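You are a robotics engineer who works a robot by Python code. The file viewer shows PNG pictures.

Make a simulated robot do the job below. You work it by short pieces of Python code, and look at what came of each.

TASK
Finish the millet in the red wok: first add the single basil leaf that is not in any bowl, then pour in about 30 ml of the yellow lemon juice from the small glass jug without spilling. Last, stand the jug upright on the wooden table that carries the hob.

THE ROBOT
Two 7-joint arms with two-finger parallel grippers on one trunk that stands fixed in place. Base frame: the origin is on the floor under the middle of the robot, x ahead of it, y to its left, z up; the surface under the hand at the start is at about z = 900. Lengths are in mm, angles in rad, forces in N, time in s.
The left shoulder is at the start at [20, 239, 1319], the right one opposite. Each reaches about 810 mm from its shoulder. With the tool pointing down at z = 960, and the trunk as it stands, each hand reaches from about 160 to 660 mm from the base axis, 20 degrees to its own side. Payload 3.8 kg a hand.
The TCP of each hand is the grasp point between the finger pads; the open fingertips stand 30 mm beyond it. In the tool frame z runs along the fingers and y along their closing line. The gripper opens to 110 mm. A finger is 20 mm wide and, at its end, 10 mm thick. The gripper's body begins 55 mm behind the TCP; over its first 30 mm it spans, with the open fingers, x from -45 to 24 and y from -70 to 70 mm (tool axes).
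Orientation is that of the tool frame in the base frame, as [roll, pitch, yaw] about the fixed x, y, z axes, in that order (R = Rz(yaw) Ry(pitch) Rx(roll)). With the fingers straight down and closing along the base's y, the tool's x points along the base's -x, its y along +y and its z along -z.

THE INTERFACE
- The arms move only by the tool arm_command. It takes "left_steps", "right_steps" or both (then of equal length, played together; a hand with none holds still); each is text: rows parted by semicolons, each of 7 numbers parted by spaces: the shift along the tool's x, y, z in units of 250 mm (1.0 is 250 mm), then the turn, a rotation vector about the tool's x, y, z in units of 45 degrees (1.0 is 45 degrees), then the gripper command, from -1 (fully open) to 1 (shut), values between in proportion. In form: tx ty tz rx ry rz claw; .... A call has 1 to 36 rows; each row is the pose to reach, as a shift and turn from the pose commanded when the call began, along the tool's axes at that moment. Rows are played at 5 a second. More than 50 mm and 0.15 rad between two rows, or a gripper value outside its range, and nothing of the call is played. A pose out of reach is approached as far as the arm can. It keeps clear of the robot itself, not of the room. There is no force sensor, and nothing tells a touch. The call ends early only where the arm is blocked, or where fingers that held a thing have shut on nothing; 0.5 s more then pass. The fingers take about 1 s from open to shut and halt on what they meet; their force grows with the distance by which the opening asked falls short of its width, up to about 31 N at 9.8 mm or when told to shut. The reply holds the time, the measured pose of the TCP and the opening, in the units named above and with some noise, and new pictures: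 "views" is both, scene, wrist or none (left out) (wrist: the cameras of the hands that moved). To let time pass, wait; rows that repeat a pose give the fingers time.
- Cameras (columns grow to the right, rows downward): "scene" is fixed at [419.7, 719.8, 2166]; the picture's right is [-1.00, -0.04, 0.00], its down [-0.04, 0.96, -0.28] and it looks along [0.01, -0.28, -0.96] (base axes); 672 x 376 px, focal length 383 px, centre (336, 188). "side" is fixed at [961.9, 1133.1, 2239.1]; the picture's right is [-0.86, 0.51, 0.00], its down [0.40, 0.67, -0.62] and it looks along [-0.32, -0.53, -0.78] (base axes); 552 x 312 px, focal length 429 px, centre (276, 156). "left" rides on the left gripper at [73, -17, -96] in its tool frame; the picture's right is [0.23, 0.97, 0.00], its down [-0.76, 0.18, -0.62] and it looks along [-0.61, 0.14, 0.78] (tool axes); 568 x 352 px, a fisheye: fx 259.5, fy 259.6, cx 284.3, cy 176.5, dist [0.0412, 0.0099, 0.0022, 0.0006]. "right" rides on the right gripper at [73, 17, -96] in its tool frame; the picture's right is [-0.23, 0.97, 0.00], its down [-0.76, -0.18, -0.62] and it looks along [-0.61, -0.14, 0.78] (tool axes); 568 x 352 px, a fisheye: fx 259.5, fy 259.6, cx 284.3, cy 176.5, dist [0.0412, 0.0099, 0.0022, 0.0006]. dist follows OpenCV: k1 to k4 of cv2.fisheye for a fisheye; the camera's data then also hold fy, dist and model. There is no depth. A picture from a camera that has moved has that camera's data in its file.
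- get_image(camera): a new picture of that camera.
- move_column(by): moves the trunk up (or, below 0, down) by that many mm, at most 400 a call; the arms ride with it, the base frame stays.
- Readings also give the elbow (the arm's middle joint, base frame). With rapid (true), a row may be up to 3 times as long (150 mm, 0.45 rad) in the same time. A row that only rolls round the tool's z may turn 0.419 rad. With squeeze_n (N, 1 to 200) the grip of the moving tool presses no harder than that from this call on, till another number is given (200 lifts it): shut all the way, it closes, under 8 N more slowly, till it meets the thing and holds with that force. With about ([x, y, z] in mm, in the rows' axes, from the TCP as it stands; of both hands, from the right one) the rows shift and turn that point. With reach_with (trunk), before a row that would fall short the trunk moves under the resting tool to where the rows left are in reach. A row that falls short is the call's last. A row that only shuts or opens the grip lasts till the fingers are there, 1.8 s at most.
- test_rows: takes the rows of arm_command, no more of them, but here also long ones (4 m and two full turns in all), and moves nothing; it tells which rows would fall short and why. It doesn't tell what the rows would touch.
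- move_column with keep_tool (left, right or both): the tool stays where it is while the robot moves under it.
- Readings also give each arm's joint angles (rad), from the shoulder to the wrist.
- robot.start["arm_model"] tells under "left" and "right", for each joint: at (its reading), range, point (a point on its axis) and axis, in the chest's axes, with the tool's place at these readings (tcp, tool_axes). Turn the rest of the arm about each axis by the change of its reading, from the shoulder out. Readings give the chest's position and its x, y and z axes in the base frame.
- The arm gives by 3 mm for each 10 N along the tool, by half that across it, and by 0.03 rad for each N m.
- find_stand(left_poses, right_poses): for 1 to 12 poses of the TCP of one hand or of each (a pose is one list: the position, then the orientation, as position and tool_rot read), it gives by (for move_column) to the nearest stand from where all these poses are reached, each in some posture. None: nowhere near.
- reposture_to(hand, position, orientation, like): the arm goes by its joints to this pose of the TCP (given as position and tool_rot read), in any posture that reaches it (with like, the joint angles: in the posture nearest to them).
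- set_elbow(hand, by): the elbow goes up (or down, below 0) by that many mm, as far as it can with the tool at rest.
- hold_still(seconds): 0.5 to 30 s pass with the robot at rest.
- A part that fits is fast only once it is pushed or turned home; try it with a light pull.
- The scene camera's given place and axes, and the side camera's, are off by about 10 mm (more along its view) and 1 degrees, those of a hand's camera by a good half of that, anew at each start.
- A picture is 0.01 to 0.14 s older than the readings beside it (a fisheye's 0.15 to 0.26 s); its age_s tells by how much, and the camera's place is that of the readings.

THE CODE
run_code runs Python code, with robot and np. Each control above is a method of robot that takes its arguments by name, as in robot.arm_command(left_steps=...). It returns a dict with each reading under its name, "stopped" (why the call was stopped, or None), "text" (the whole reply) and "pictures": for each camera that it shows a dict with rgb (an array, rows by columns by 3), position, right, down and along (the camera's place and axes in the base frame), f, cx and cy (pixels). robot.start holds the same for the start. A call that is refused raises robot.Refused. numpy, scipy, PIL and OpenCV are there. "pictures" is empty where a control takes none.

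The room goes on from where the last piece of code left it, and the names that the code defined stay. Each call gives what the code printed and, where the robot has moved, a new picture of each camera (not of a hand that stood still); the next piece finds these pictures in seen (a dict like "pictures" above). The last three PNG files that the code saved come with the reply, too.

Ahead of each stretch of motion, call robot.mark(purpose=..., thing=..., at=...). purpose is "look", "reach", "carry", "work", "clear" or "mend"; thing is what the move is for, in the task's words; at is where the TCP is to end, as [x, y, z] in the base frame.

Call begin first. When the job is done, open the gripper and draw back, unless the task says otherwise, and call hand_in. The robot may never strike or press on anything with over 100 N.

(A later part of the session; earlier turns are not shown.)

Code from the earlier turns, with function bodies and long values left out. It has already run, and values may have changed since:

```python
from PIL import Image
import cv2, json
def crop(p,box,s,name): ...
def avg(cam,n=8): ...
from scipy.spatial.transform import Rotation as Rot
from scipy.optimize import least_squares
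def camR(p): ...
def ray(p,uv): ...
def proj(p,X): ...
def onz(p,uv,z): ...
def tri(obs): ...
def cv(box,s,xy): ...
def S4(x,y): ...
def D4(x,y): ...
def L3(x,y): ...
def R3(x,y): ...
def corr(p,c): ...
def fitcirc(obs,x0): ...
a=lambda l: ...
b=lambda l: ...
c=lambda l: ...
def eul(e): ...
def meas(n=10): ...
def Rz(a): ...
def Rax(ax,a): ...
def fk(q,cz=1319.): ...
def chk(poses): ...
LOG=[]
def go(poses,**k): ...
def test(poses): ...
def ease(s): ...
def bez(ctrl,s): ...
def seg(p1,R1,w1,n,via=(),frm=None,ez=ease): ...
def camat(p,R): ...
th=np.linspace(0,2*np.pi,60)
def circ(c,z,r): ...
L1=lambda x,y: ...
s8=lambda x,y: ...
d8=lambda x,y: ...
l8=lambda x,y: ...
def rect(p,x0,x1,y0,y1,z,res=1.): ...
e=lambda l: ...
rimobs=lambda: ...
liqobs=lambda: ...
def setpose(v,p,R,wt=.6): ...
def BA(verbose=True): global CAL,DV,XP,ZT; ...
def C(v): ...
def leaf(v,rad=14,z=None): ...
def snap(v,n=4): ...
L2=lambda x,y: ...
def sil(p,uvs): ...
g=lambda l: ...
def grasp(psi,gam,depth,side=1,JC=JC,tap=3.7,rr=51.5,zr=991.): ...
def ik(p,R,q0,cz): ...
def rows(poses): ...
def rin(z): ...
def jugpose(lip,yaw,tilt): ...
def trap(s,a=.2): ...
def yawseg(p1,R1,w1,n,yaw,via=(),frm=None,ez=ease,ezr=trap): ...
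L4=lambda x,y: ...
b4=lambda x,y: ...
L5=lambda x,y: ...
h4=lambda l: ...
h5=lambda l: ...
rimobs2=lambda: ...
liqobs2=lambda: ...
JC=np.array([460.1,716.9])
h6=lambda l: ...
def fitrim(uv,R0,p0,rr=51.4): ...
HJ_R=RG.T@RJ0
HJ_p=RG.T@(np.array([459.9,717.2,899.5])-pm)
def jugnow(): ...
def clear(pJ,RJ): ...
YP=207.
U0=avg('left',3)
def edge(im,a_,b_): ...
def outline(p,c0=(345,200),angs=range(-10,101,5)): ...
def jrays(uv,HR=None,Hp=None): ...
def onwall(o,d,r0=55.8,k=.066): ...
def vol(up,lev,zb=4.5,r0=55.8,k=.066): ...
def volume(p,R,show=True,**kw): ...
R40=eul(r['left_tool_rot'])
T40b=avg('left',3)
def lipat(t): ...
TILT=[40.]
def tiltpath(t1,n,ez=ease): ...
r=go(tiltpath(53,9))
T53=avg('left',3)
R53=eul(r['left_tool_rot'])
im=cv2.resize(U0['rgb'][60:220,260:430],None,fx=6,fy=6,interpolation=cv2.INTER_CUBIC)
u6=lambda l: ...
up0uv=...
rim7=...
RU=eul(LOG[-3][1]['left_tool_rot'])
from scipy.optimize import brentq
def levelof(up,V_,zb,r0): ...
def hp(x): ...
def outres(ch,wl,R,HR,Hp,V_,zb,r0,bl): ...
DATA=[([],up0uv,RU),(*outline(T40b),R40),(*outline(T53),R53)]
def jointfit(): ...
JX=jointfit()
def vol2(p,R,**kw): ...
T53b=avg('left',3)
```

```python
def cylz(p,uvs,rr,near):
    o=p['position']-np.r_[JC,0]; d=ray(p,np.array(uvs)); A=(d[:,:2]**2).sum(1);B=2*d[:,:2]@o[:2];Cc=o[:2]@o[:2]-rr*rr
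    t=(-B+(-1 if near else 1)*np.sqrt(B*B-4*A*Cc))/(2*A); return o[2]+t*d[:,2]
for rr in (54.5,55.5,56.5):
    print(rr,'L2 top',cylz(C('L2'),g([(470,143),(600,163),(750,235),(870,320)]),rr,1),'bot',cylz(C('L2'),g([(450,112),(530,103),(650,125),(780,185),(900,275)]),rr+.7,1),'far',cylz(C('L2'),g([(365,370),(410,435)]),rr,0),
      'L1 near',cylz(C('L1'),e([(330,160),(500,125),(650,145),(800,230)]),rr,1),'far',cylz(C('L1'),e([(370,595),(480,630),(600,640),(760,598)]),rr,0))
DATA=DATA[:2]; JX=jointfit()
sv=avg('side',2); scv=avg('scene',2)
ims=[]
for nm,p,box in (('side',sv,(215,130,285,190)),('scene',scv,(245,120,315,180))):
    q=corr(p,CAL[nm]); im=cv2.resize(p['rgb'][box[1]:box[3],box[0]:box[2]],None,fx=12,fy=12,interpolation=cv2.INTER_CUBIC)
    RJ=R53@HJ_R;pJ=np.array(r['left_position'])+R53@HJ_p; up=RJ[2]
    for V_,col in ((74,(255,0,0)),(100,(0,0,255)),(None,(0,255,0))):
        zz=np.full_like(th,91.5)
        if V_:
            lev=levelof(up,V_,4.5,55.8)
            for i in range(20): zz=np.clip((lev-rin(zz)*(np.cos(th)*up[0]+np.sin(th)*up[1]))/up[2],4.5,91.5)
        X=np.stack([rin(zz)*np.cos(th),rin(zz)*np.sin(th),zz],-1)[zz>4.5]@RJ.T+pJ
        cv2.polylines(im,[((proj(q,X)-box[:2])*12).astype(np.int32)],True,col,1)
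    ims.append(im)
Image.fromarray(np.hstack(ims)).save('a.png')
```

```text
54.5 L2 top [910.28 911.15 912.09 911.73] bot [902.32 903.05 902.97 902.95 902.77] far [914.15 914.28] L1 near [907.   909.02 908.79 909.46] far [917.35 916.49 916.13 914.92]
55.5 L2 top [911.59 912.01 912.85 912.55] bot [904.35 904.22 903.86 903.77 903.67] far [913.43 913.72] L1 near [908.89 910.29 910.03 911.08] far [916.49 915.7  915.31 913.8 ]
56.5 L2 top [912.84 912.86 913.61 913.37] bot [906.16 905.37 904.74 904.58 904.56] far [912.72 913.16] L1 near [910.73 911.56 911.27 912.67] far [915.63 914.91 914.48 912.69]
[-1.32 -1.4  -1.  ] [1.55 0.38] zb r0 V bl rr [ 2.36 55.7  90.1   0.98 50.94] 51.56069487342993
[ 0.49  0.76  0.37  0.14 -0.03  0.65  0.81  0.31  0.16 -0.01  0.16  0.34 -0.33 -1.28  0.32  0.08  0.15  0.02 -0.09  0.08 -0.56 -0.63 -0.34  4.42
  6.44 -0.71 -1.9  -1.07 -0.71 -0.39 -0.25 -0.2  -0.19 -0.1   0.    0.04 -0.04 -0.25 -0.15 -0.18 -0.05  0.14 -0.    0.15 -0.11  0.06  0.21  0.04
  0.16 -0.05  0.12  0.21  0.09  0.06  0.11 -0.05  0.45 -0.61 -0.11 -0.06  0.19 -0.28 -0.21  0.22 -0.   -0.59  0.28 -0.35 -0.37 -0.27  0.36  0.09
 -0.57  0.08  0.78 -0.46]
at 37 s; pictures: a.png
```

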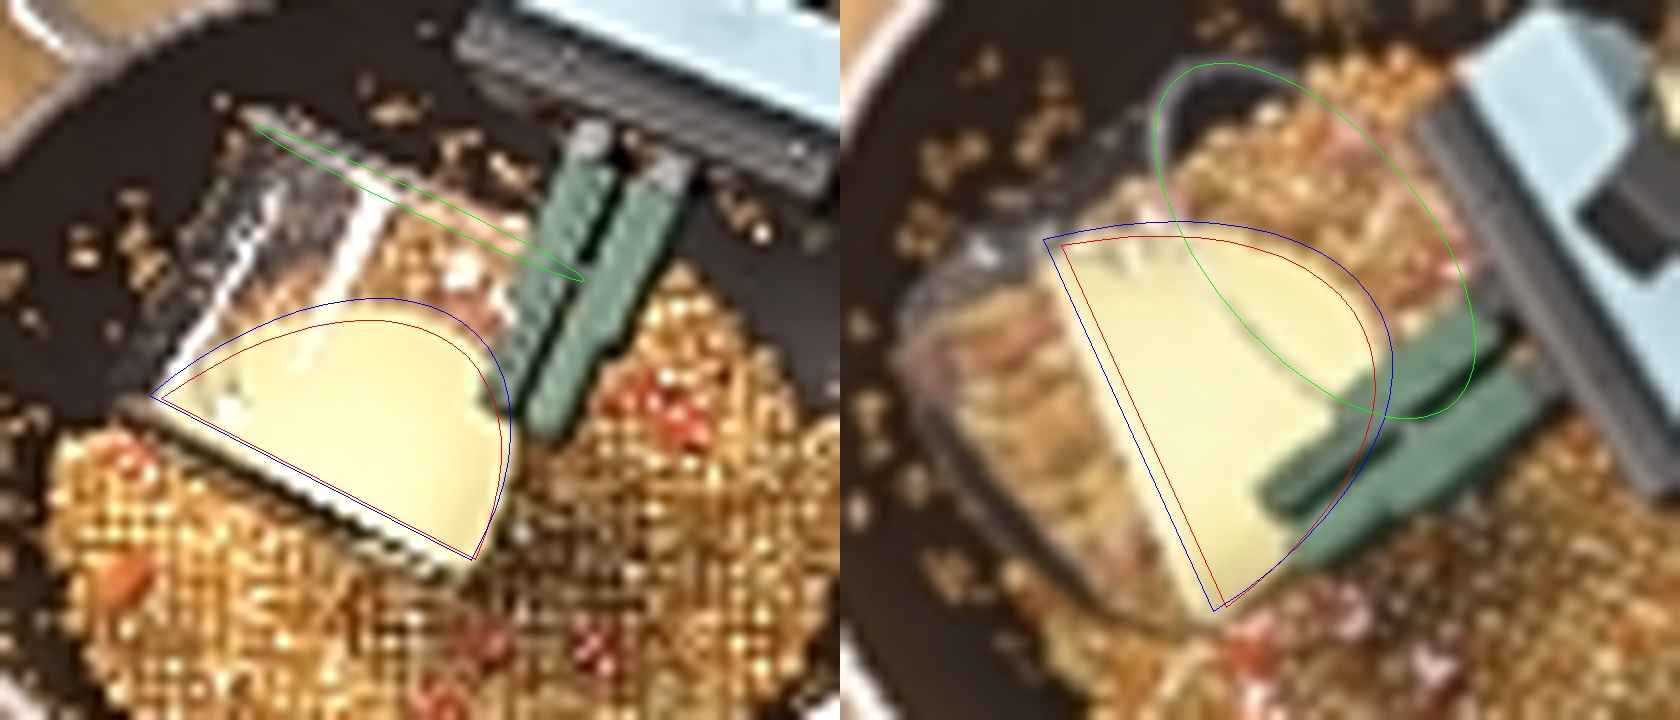

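```python
HR,Hp=hp(JX); zb,r0,V0=JX[5:8]
def chordlev(p,R):
    im=p.get('rgbf',p['rgb'].astype(float)); ch=np.array([e_[0] for e_ in [edge(im,(u,205),(u+8,120)) for u in range(325,366,2)] if e_])
    up=(R@HR)[2]; o,d=jrays(ch,HR,Hp); X=o+d*((zb-o[2])/d[:,2])[:,None]; return np.mean(X@up),up
l_,u_=chordlev(T53b,R53); OFF=(l_-levelof(u_,V0,zb,r0))/np.hypot(*u_[:2]); print('off',OFF)
def vch(p,R):
    l_,u_=chordlev(p,R); return vol(u_,l_-OFF*np.hypot(*u_[:2]),zb,r0)
def look(n=2):
    R=eul(r['left_tool_rot']); 
    for i in range(n):
        p=robot.get_image(camera='left')['pictures']['left']; print('tilt',TILT[0],'V',round(vch(p,R),1))
    crop(p,(260,110,440,260),5,'a.png')
    ims=[]
    for nm,box in (('side',(215,125,295,195)),('scene',(245,115,325,185))):
        q=robot.get_image(camera=nm)['pictures'][nm]; ims.append(cv2.resize(q['rgb'][box[1]:box[3],box[0]:box[2]],None,fx=9,fy=9,interpolation=cv2.INTER_CUBIC))
    Image.fromarray(np.hstack(ims)).save('b.png'); return p
r=go(tiltpath(60,8)); TILT[0]=60.; T60=look(3)
```

```text
off -1.294491873959988
t: 39.1
left_position: [546.8, 356.0, 1127.0]
left_tool_rot: [2.955, -1.241, 0.756]
left_gripper_width: 4.8
left_joint angles: [1.365, 1.016, -1.445, 2.035, 0.204, -1.573, -1.511]
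left_elbow: [211.1, 497.9, 1191.1]
left joints allow a turn about the tool's z of: [2.094, -6.109]
trunk travel left (down, up): [-321.0, 249.0]
chest position: [0.1, -0.2, 1224.4]
stopped None err [-1.73  0.98  1.26] [-0.21  0.12 -0.04]
tilt 60.0 V 93.8
tilt 60.0 V 92.9
tilt 60.0 V 94.8
at 40 s; pictures: scene, left, side, a.png, b.png
```

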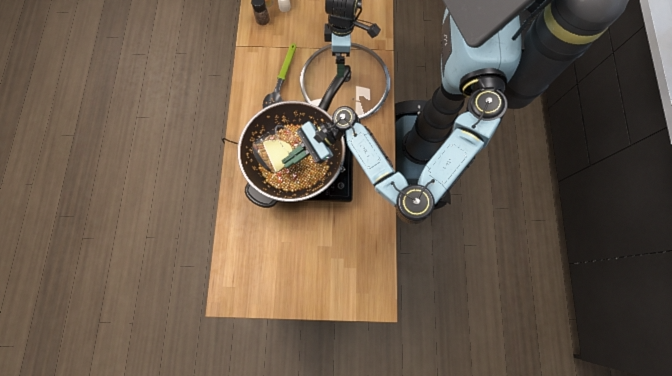

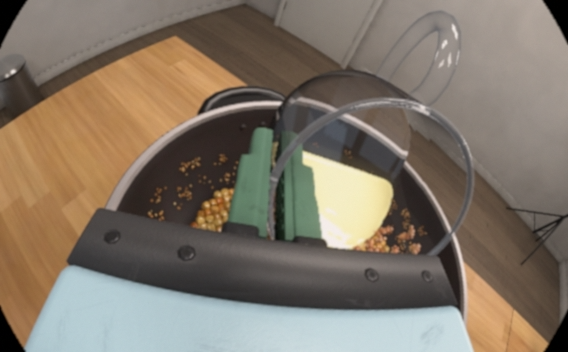

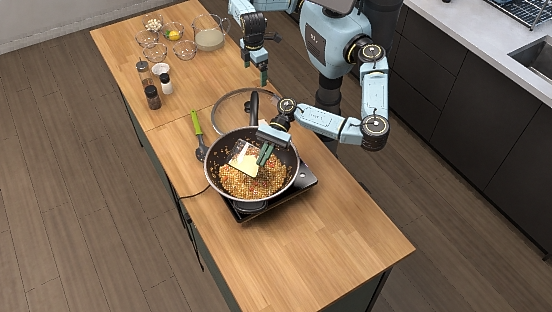

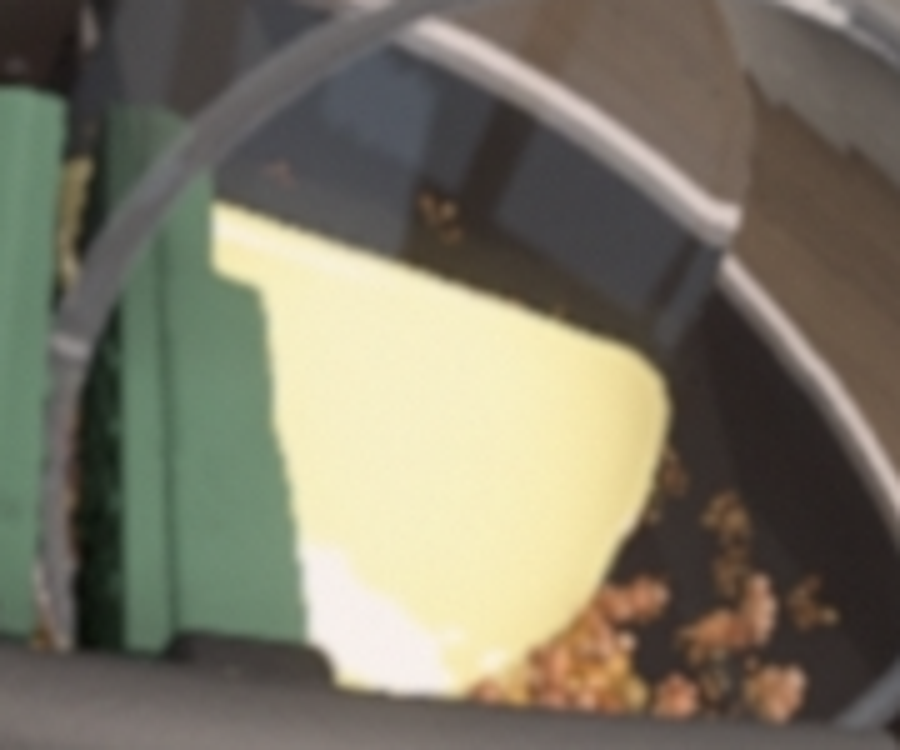

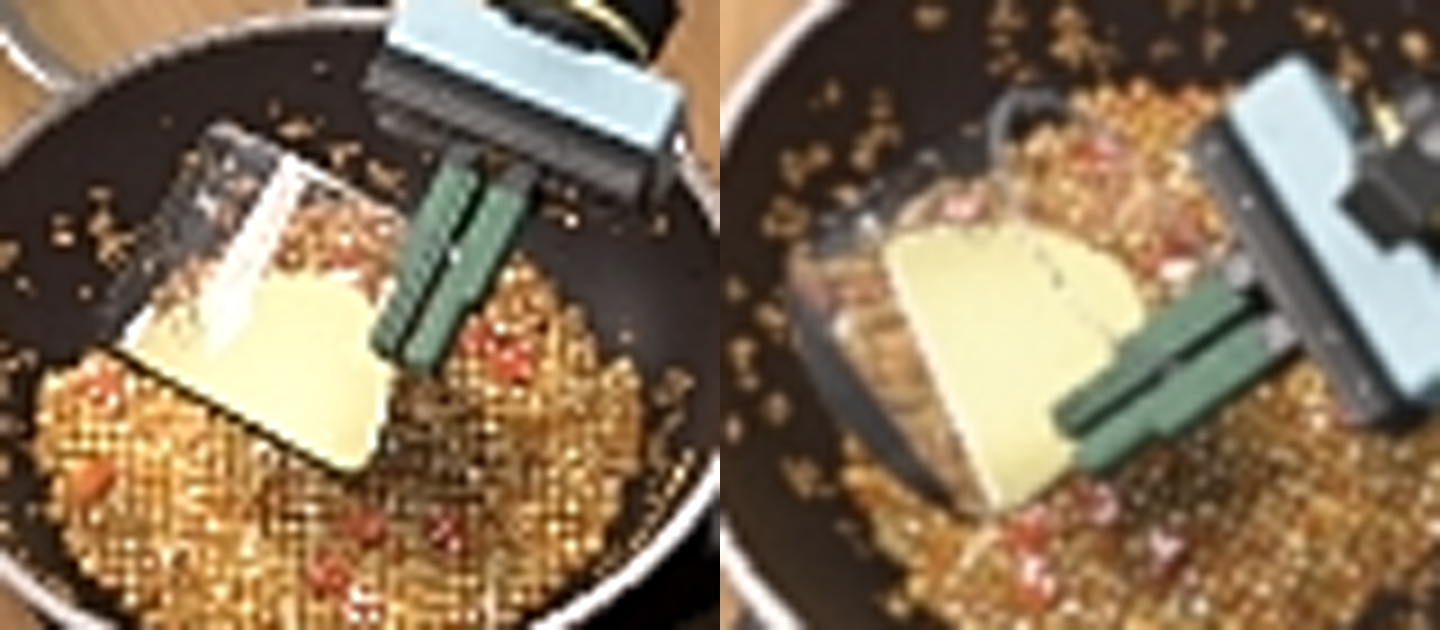

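```python
p=robot.get_image(camera='left')['pictures']['left']; print('settled',vch(p,eul(r['left_tool_rot'])),vch(seen['left'],eul(r['left_tool_rot']))); T60=p; R60=eul(r['left_tool_rot'])
r=go(tiltpath(65,7)); TILT[0]=65.; T65=look(3)
```

```text
settled 94.3768915675387 94.34332856056878
t: 41.7
left_position: [543.5, 354.0, 1125.3]
left_tool_rot: [2.871, -1.328, 0.836]
left_gripper_width: 4.8
left_joint angles: [1.375, 1.018, -1.51, 2.059, 0.093, -1.588, -1.454]
left_elbow: [210.5, 496.2, 1187.1]
left joints allow a turn about the tool's z of: [2.094, -6.109]
trunk travel left (down, up): [-321.0, 249.0]
chest position: [1.1, 0.5, 1223.5]
stopped None err [-1.59  0.73  0.36] [ 0.13  0.12 -0.07]
tilt 65.0 V 94.2
tilt 65.0 V 98.9
tilt 65.0 V 97.2
at 42 s; pictures: scene, left, side, a.png, b.png
```

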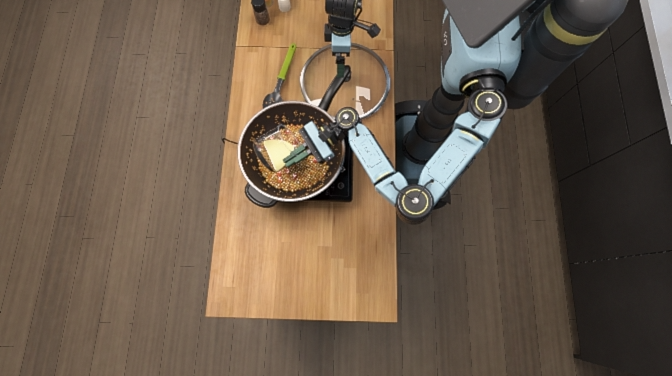

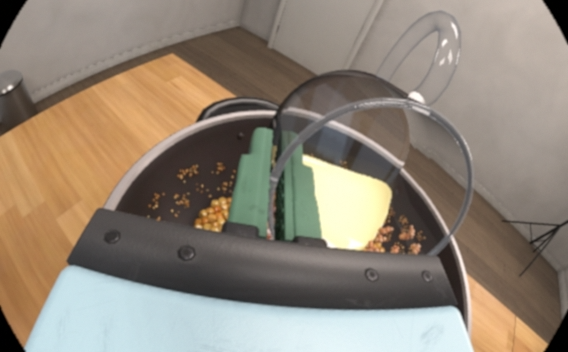

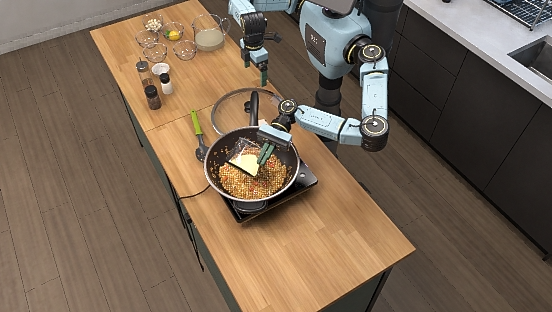

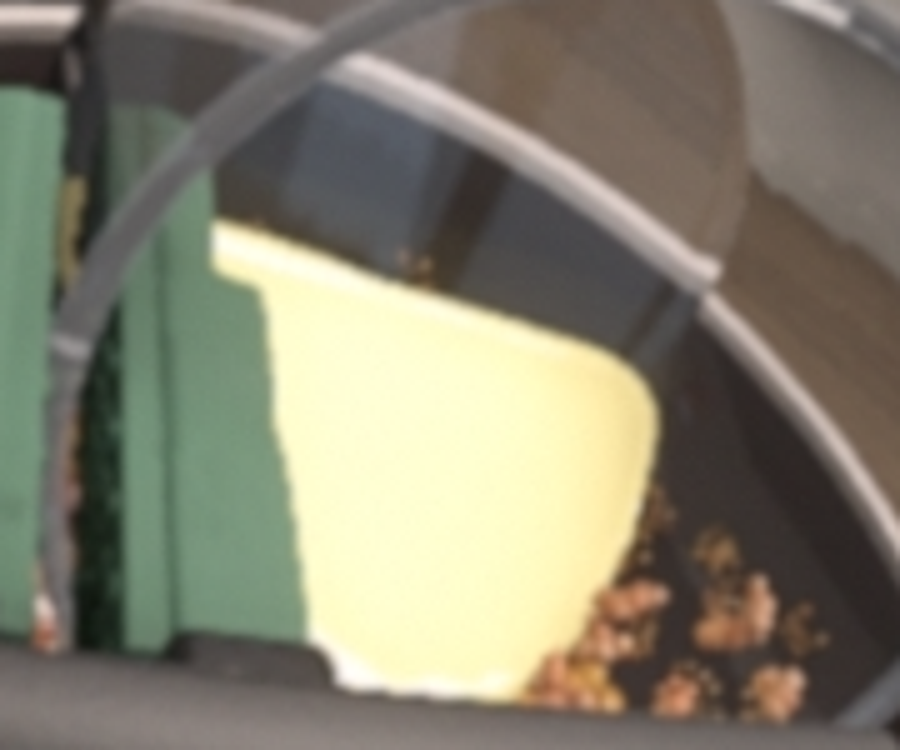

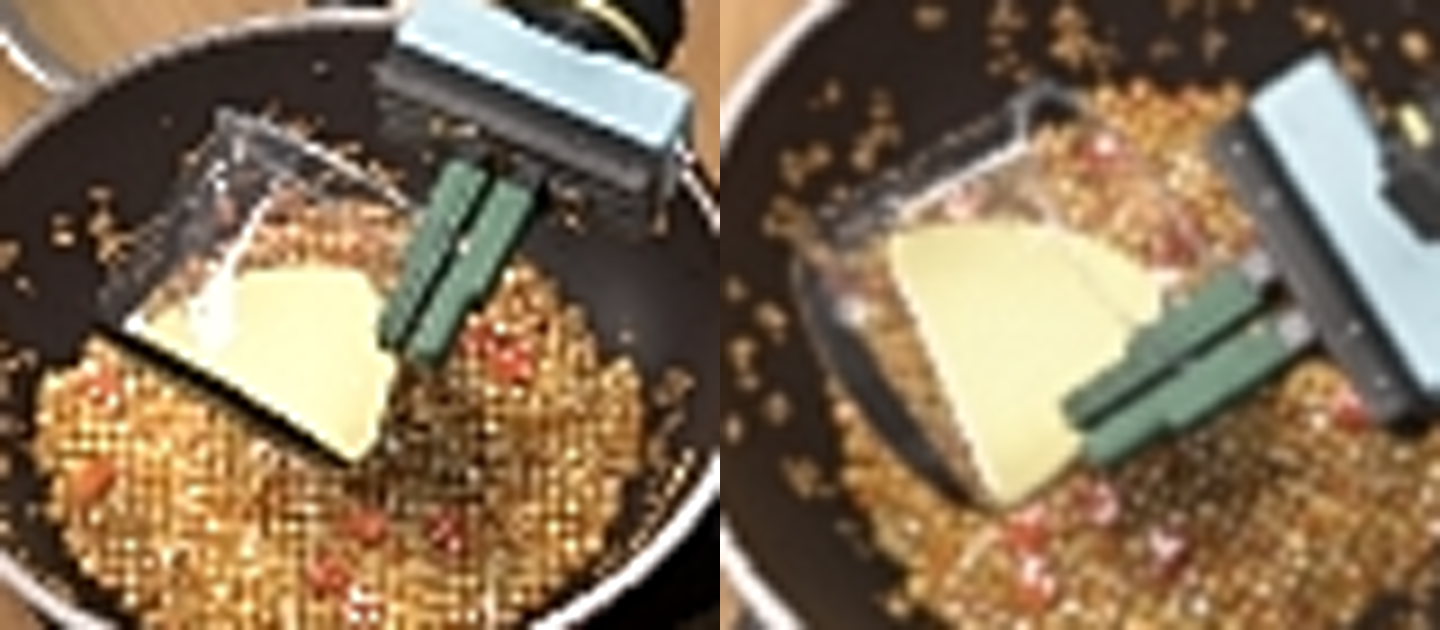

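```python
T65=robot.get_image(camera='left')['pictures']['left']; R65=eul(r['left_tool_rot'])
def offs(p,R):
    l_,u_=chordlev(p,R); t=np.arccos(u_[2]); return 1/np.tan(t/2)-1,(l_-levelof(u_,V0,zb,r0))/np.hypot(*u_[:2])
OO=np.array([offs(T53b,R53),offs(T60,R60),offs(T65,R65)]); PF=np.polyfit(*OO.T,1); print(OO,PF)
def vch(p,R):
    l_,u_=chordlev(p,R); t=np.arccos(u_[2]); return vol(u_,l_-np.polyval(PF,1/np.tan(t/2)-1)*np.hypot(*u_[:2]),zb,r0)
r=go(tiltpath(68,5)); TILT[0]=68.; T68=look(3)
```

```text
[[ 0.99 -1.29]
 [ 0.73 -0.47]
 [ 0.56 -0.41]] [-2.12  0.89]
t: 43.8
left_position: [541.4, 352.5, 1127.0]
left_tool_rot: [2.763, -1.374, 0.943]
left_gripper_width: 4.8
left_joint angles: [1.361, 1.018, -1.524, 2.068, 0.026, -1.597, -1.429]
left_elbow: [208.9, 498.3, 1183.2]
left joints allow a turn about the tool's z of: [2.094, -6.109]
trunk travel left (down, up): [-321.0, 249.0]
chest position: [1.1, 0.4, 1223.6]
stopped None err [-1.51  0.34  1.07] [-0.04  0.09  0.02]
tilt 68.0 V 85.7
tilt 68.0 V 86.3
tilt 68.0 V 86.6
at 45 s; pictures: scene, left, side, a.png, b.png
```

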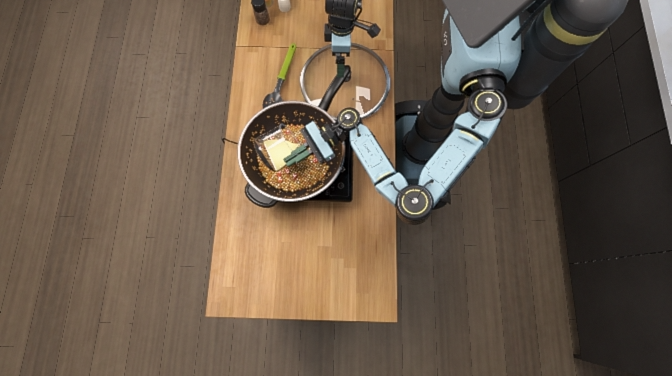

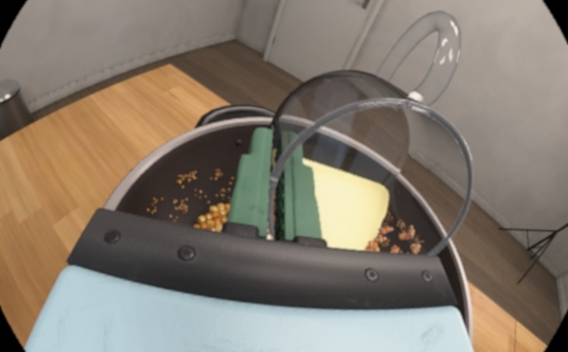

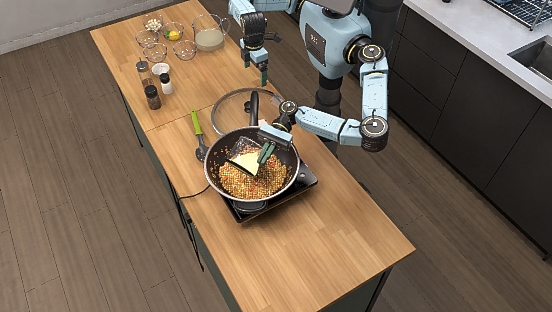

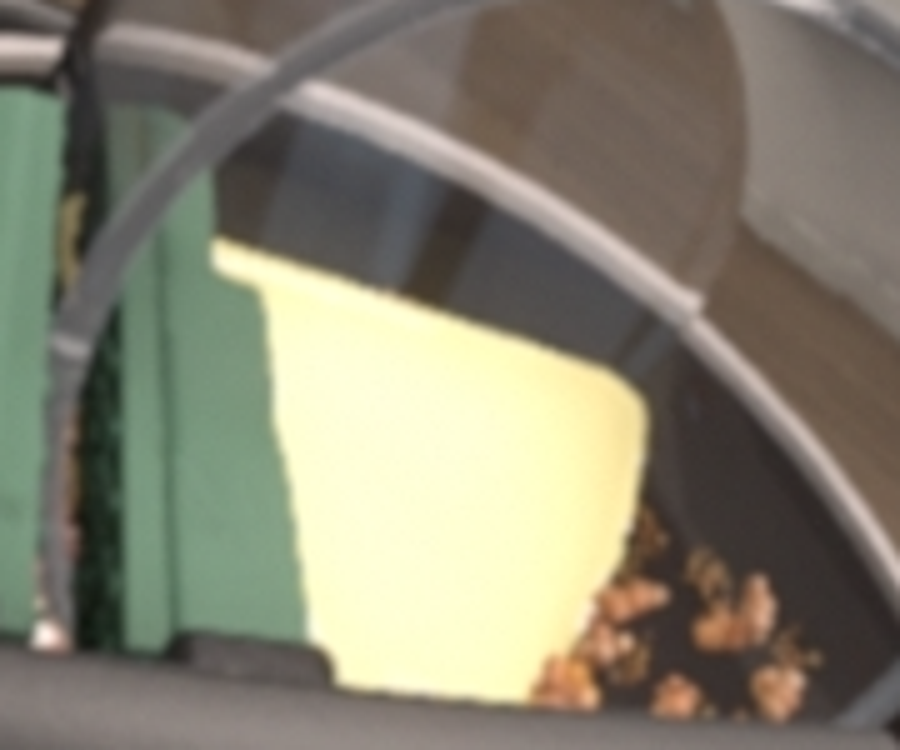

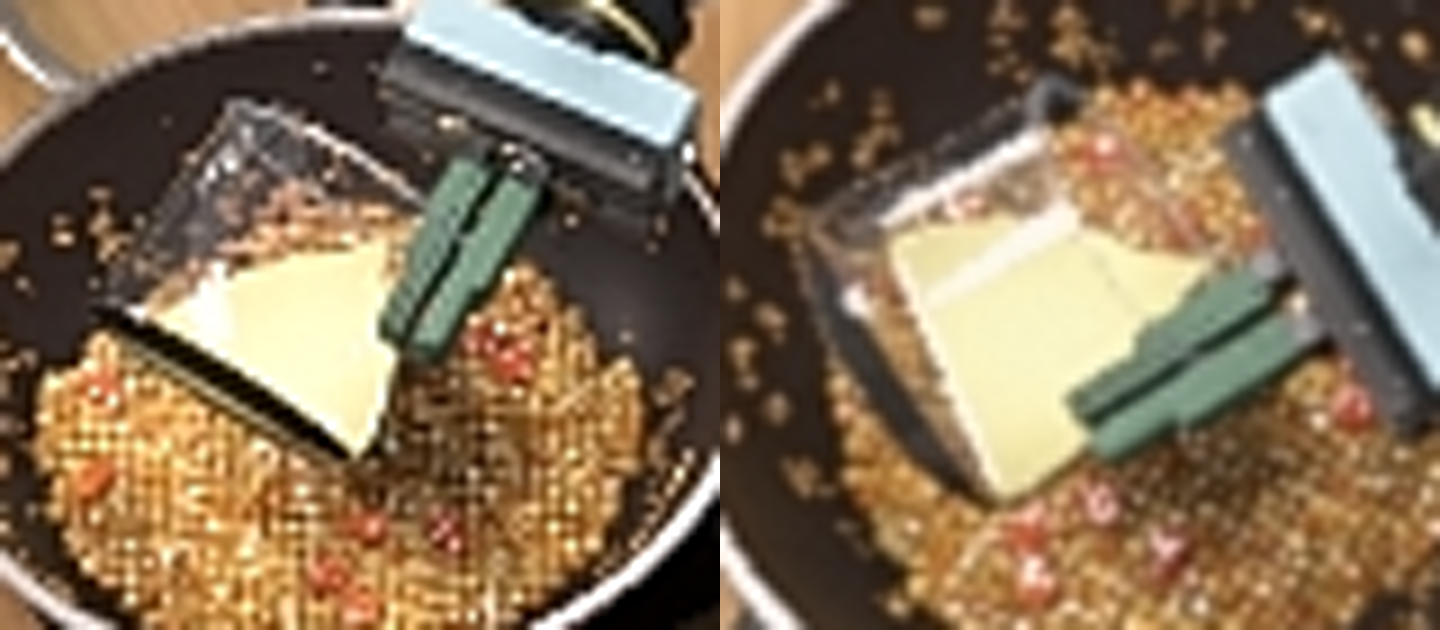

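```python
print('seen',vch(seen['left'],eul(r['left_tool_rot'])))
T68=look(2)
```

```text
seen 85.61664960460777
tilt 68.0 V 78.8
tilt 68.0 V 78.9
at 49 s; pictures: a.png, b.png
```

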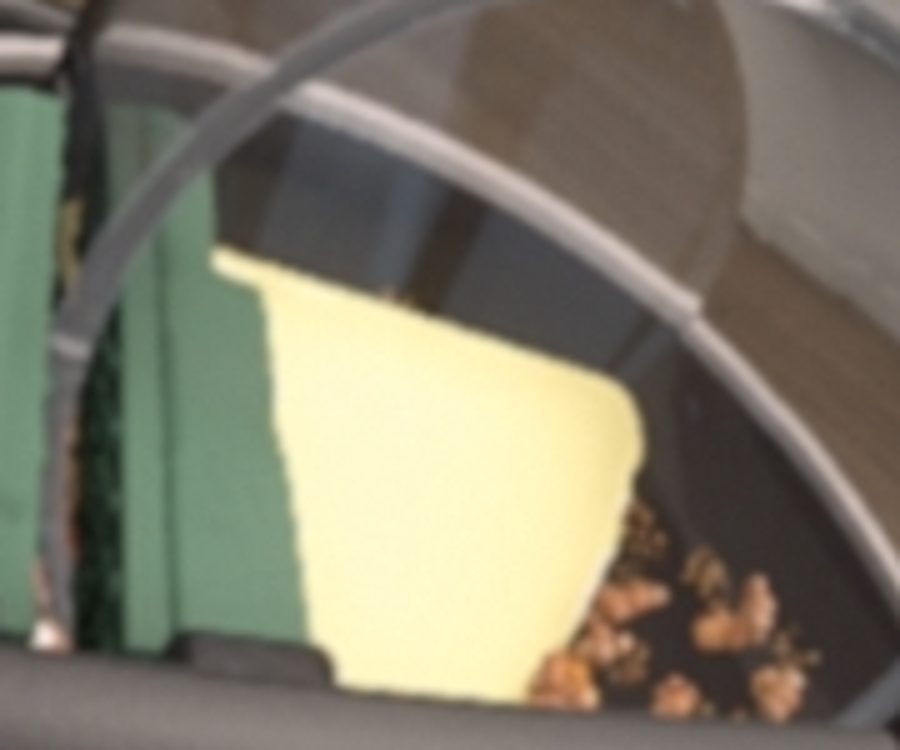

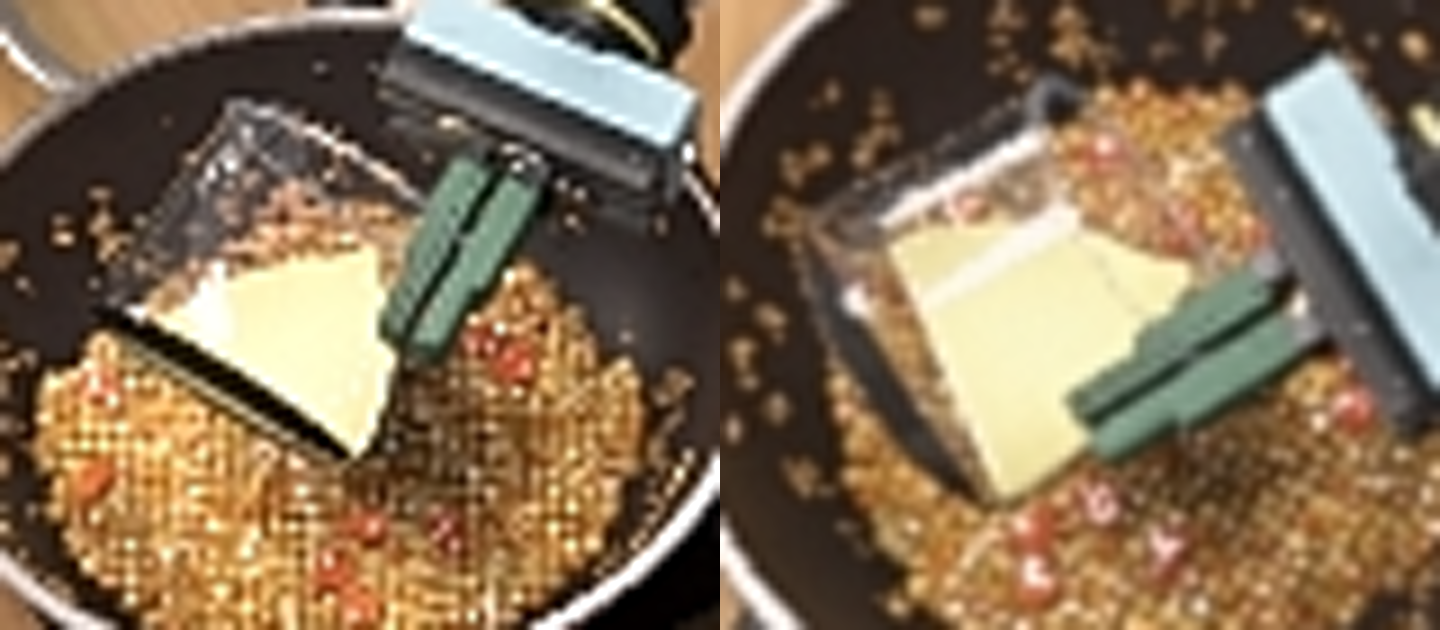

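```python
print('before',vch(robot.get_image(camera='left')['pictures']['left'],eul(r['left_tool_rot'])))
r=go(tiltpath(71.3,6)); TILT[0]=71.3; T71=look(5)
```

```text
before 78.85666910924306
t: 53.2
left_position: [539.1, 351.2, 1125.3]
left_tool_rot: [2.581, -1.423, 1.122]
left_gripper_width: 4.8
left_joint angles: [1.346, 1.014, -1.539, 2.075, -0.052, -1.611, -1.403]
left_elbow: [210.5, 493.2, 1180.0]
left joints allow a turn about the tool's z of: [2.094, -5.934]
trunk travel left (down, up): [-321.0, 249.0]
chest position: [1.2, 0.4, 1223.5]
stopped None err [-1.31  0.32 -1.57] [-0.05  0.06 -0.  ]
tilt 71.3 V 78.8
tilt 71.3 V 77.2
tilt 71.3 V 72.7
tilt 71.3 V 74.7
tilt 71.3 V 72.3
at 55 s; pictures: scene, left, side, a.png, b.png
```

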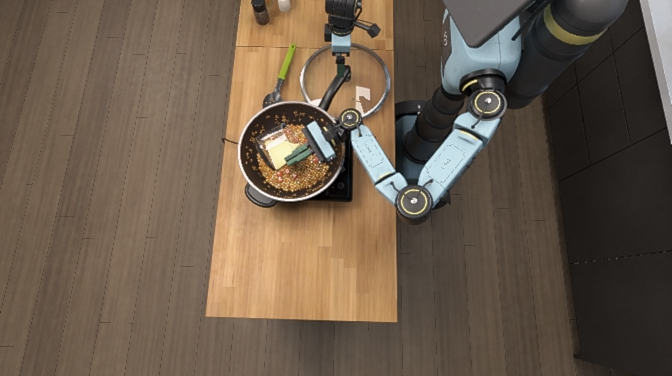

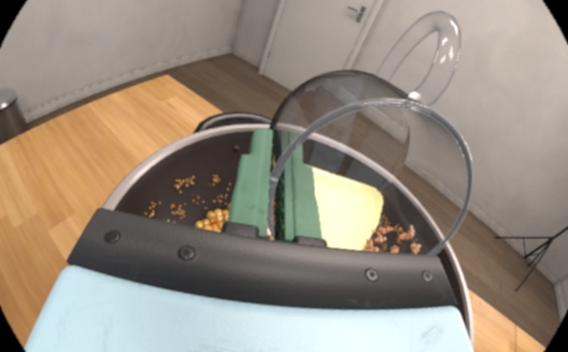

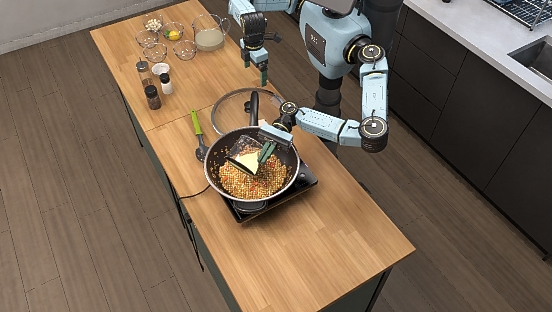

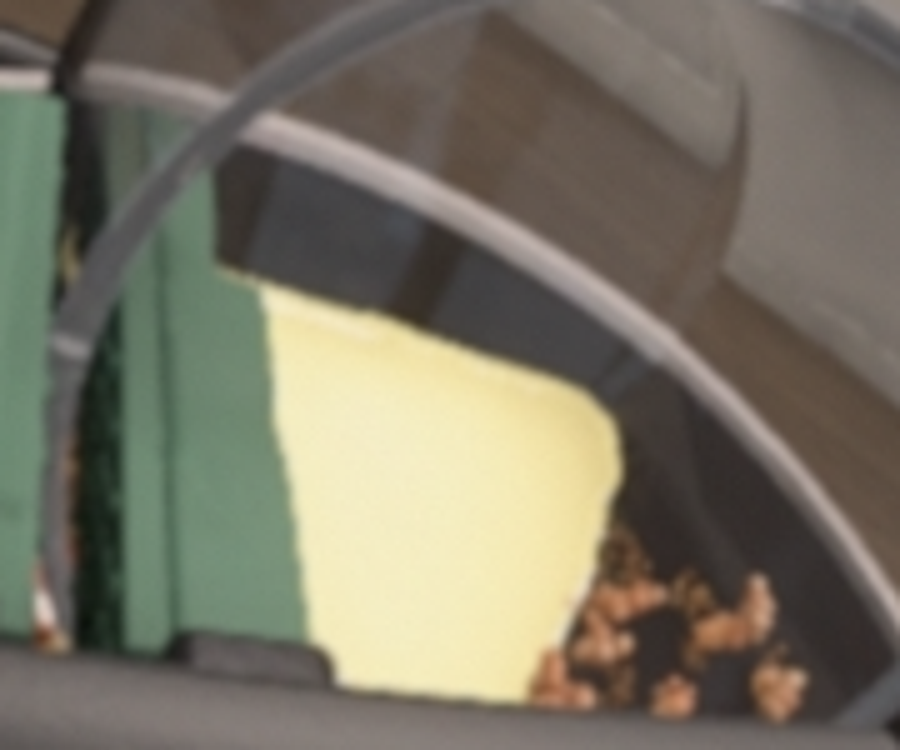

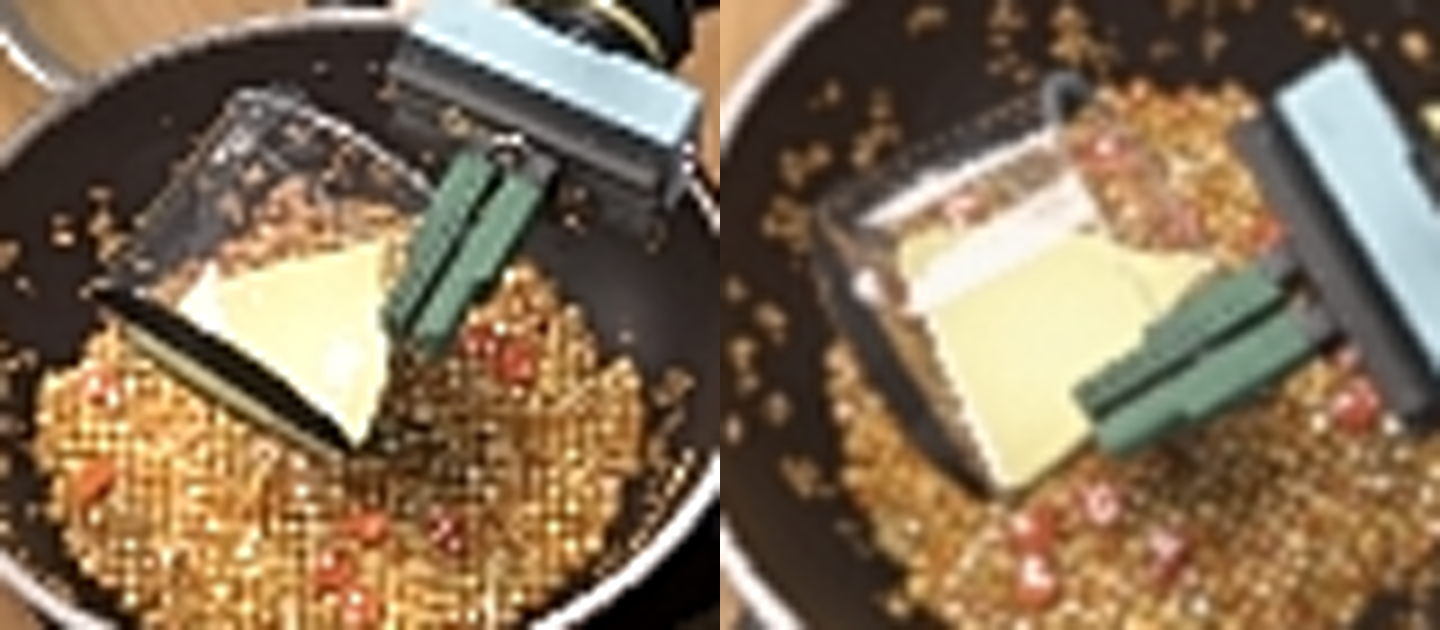

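```python
T71=look(3)
```

```text
tilt 71.3 V 65.3
tilt 71.3 V 65.3
tilt 71.3 V 65.3
at 59 s; pictures: a.png, b.png
```

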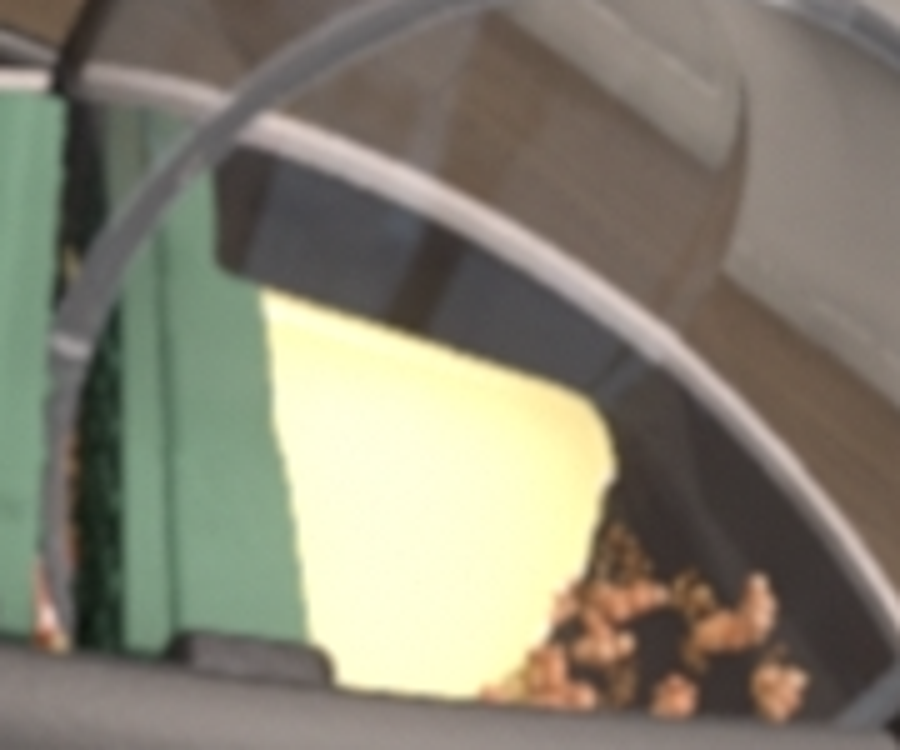

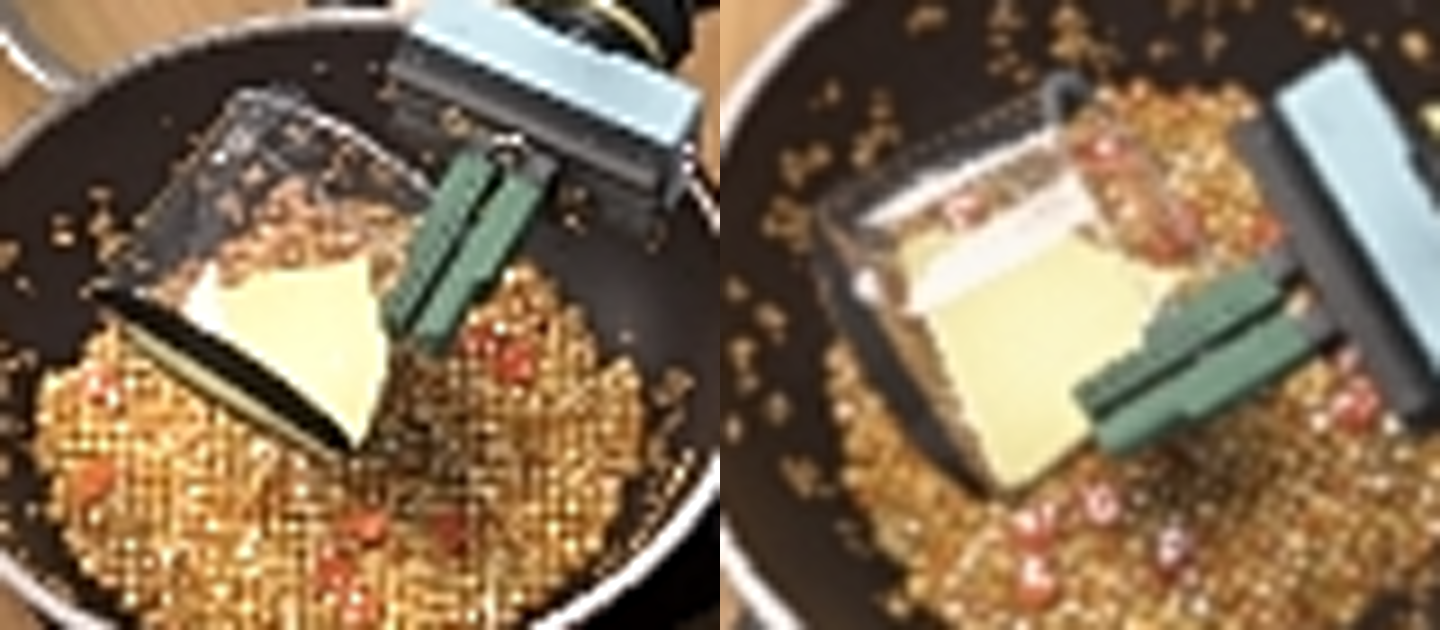

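```python
R71=eul(r['left_tool_rot'])
r=go(tiltpath(72.9,3)); TILT[0]=72.9; T73=look(5)
```

```text
t: 63.5
left_position: [538.1, 350.8, 1126.3]
left_tool_rot: [2.464, -1.444, 1.238]
left_gripper_width: 4.8
left_joint angles: [1.339, 1.012, -1.55, 2.077, -0.091, -1.62, -1.395]
left_elbow: [213.6, 495.2, 1180.0]
left joints allow a turn about the tool's z of: [2.094, -5.934]
trunk travel left (down, up): [-321.0, 249.0]
chest position: [1.1, 0.4, 1223.5]
stopped None err [-1.06  0.55 -0.96] [-0.02  0.18  0.01]
tilt 72.9 V 64.1
tilt 72.9 V 63.2
tilt 72.9 V 62.4
tilt 72.9 V 60.3
tilt 72.9 V 63.0
at 65 s; pictures: scene, left, side, a.png, b.png
```

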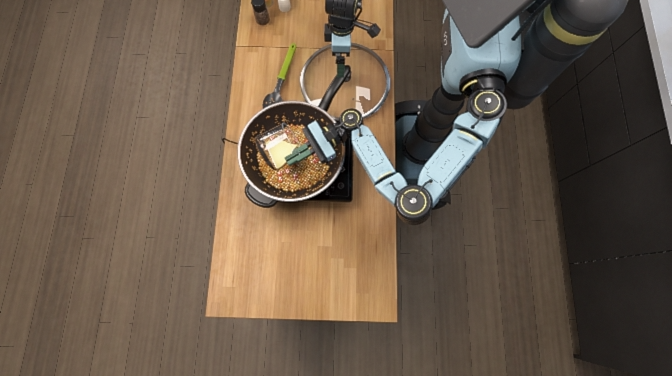

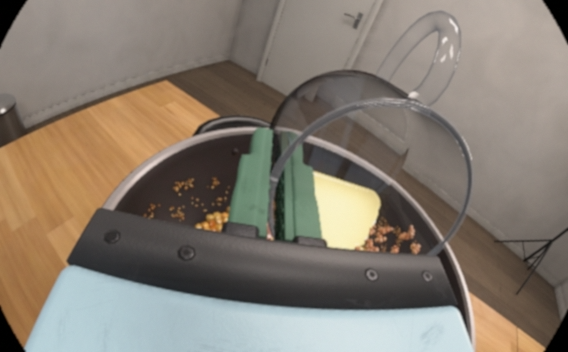

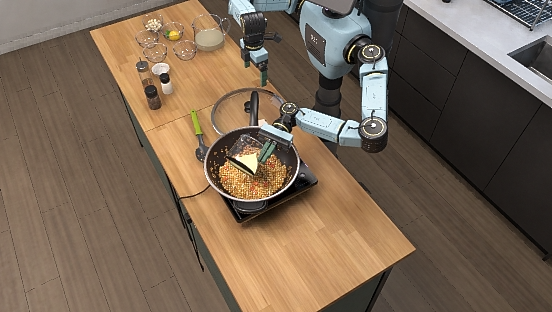

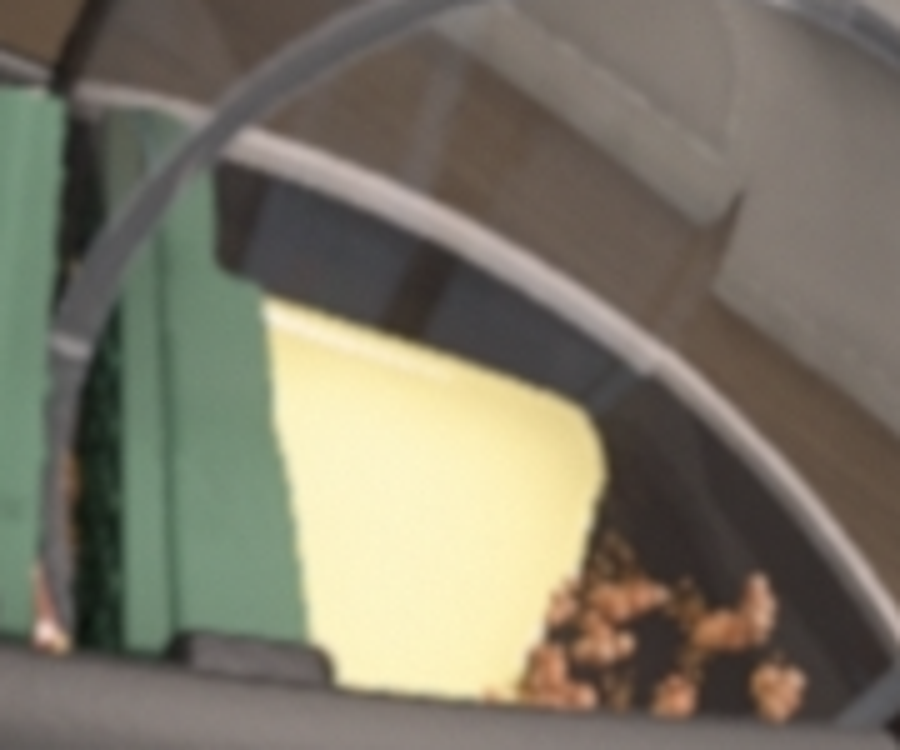

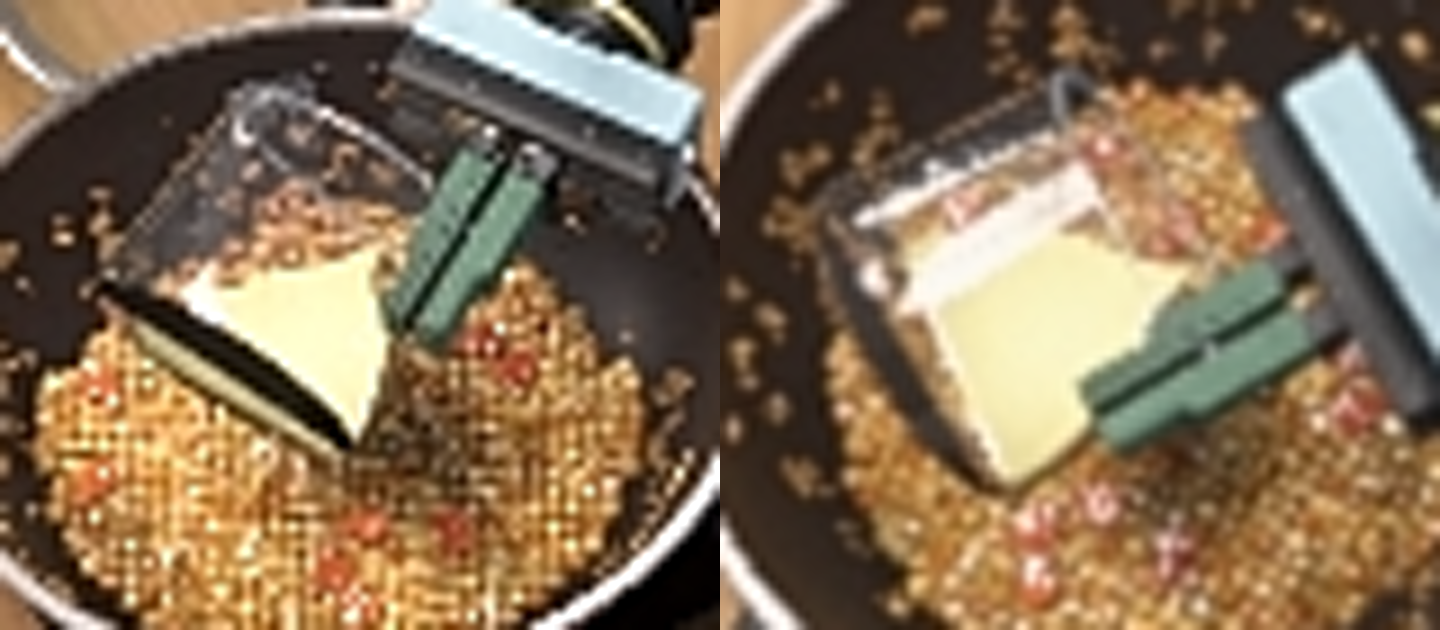

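```python
T73=look(3); R73=eul(r['left_tool_rot'])
```

```text
tilt 72.9 V 53.2
tilt 72.9 V 52.7
tilt 72.9 V 52.7
at 69 s; pictures: a.png, b.png
```

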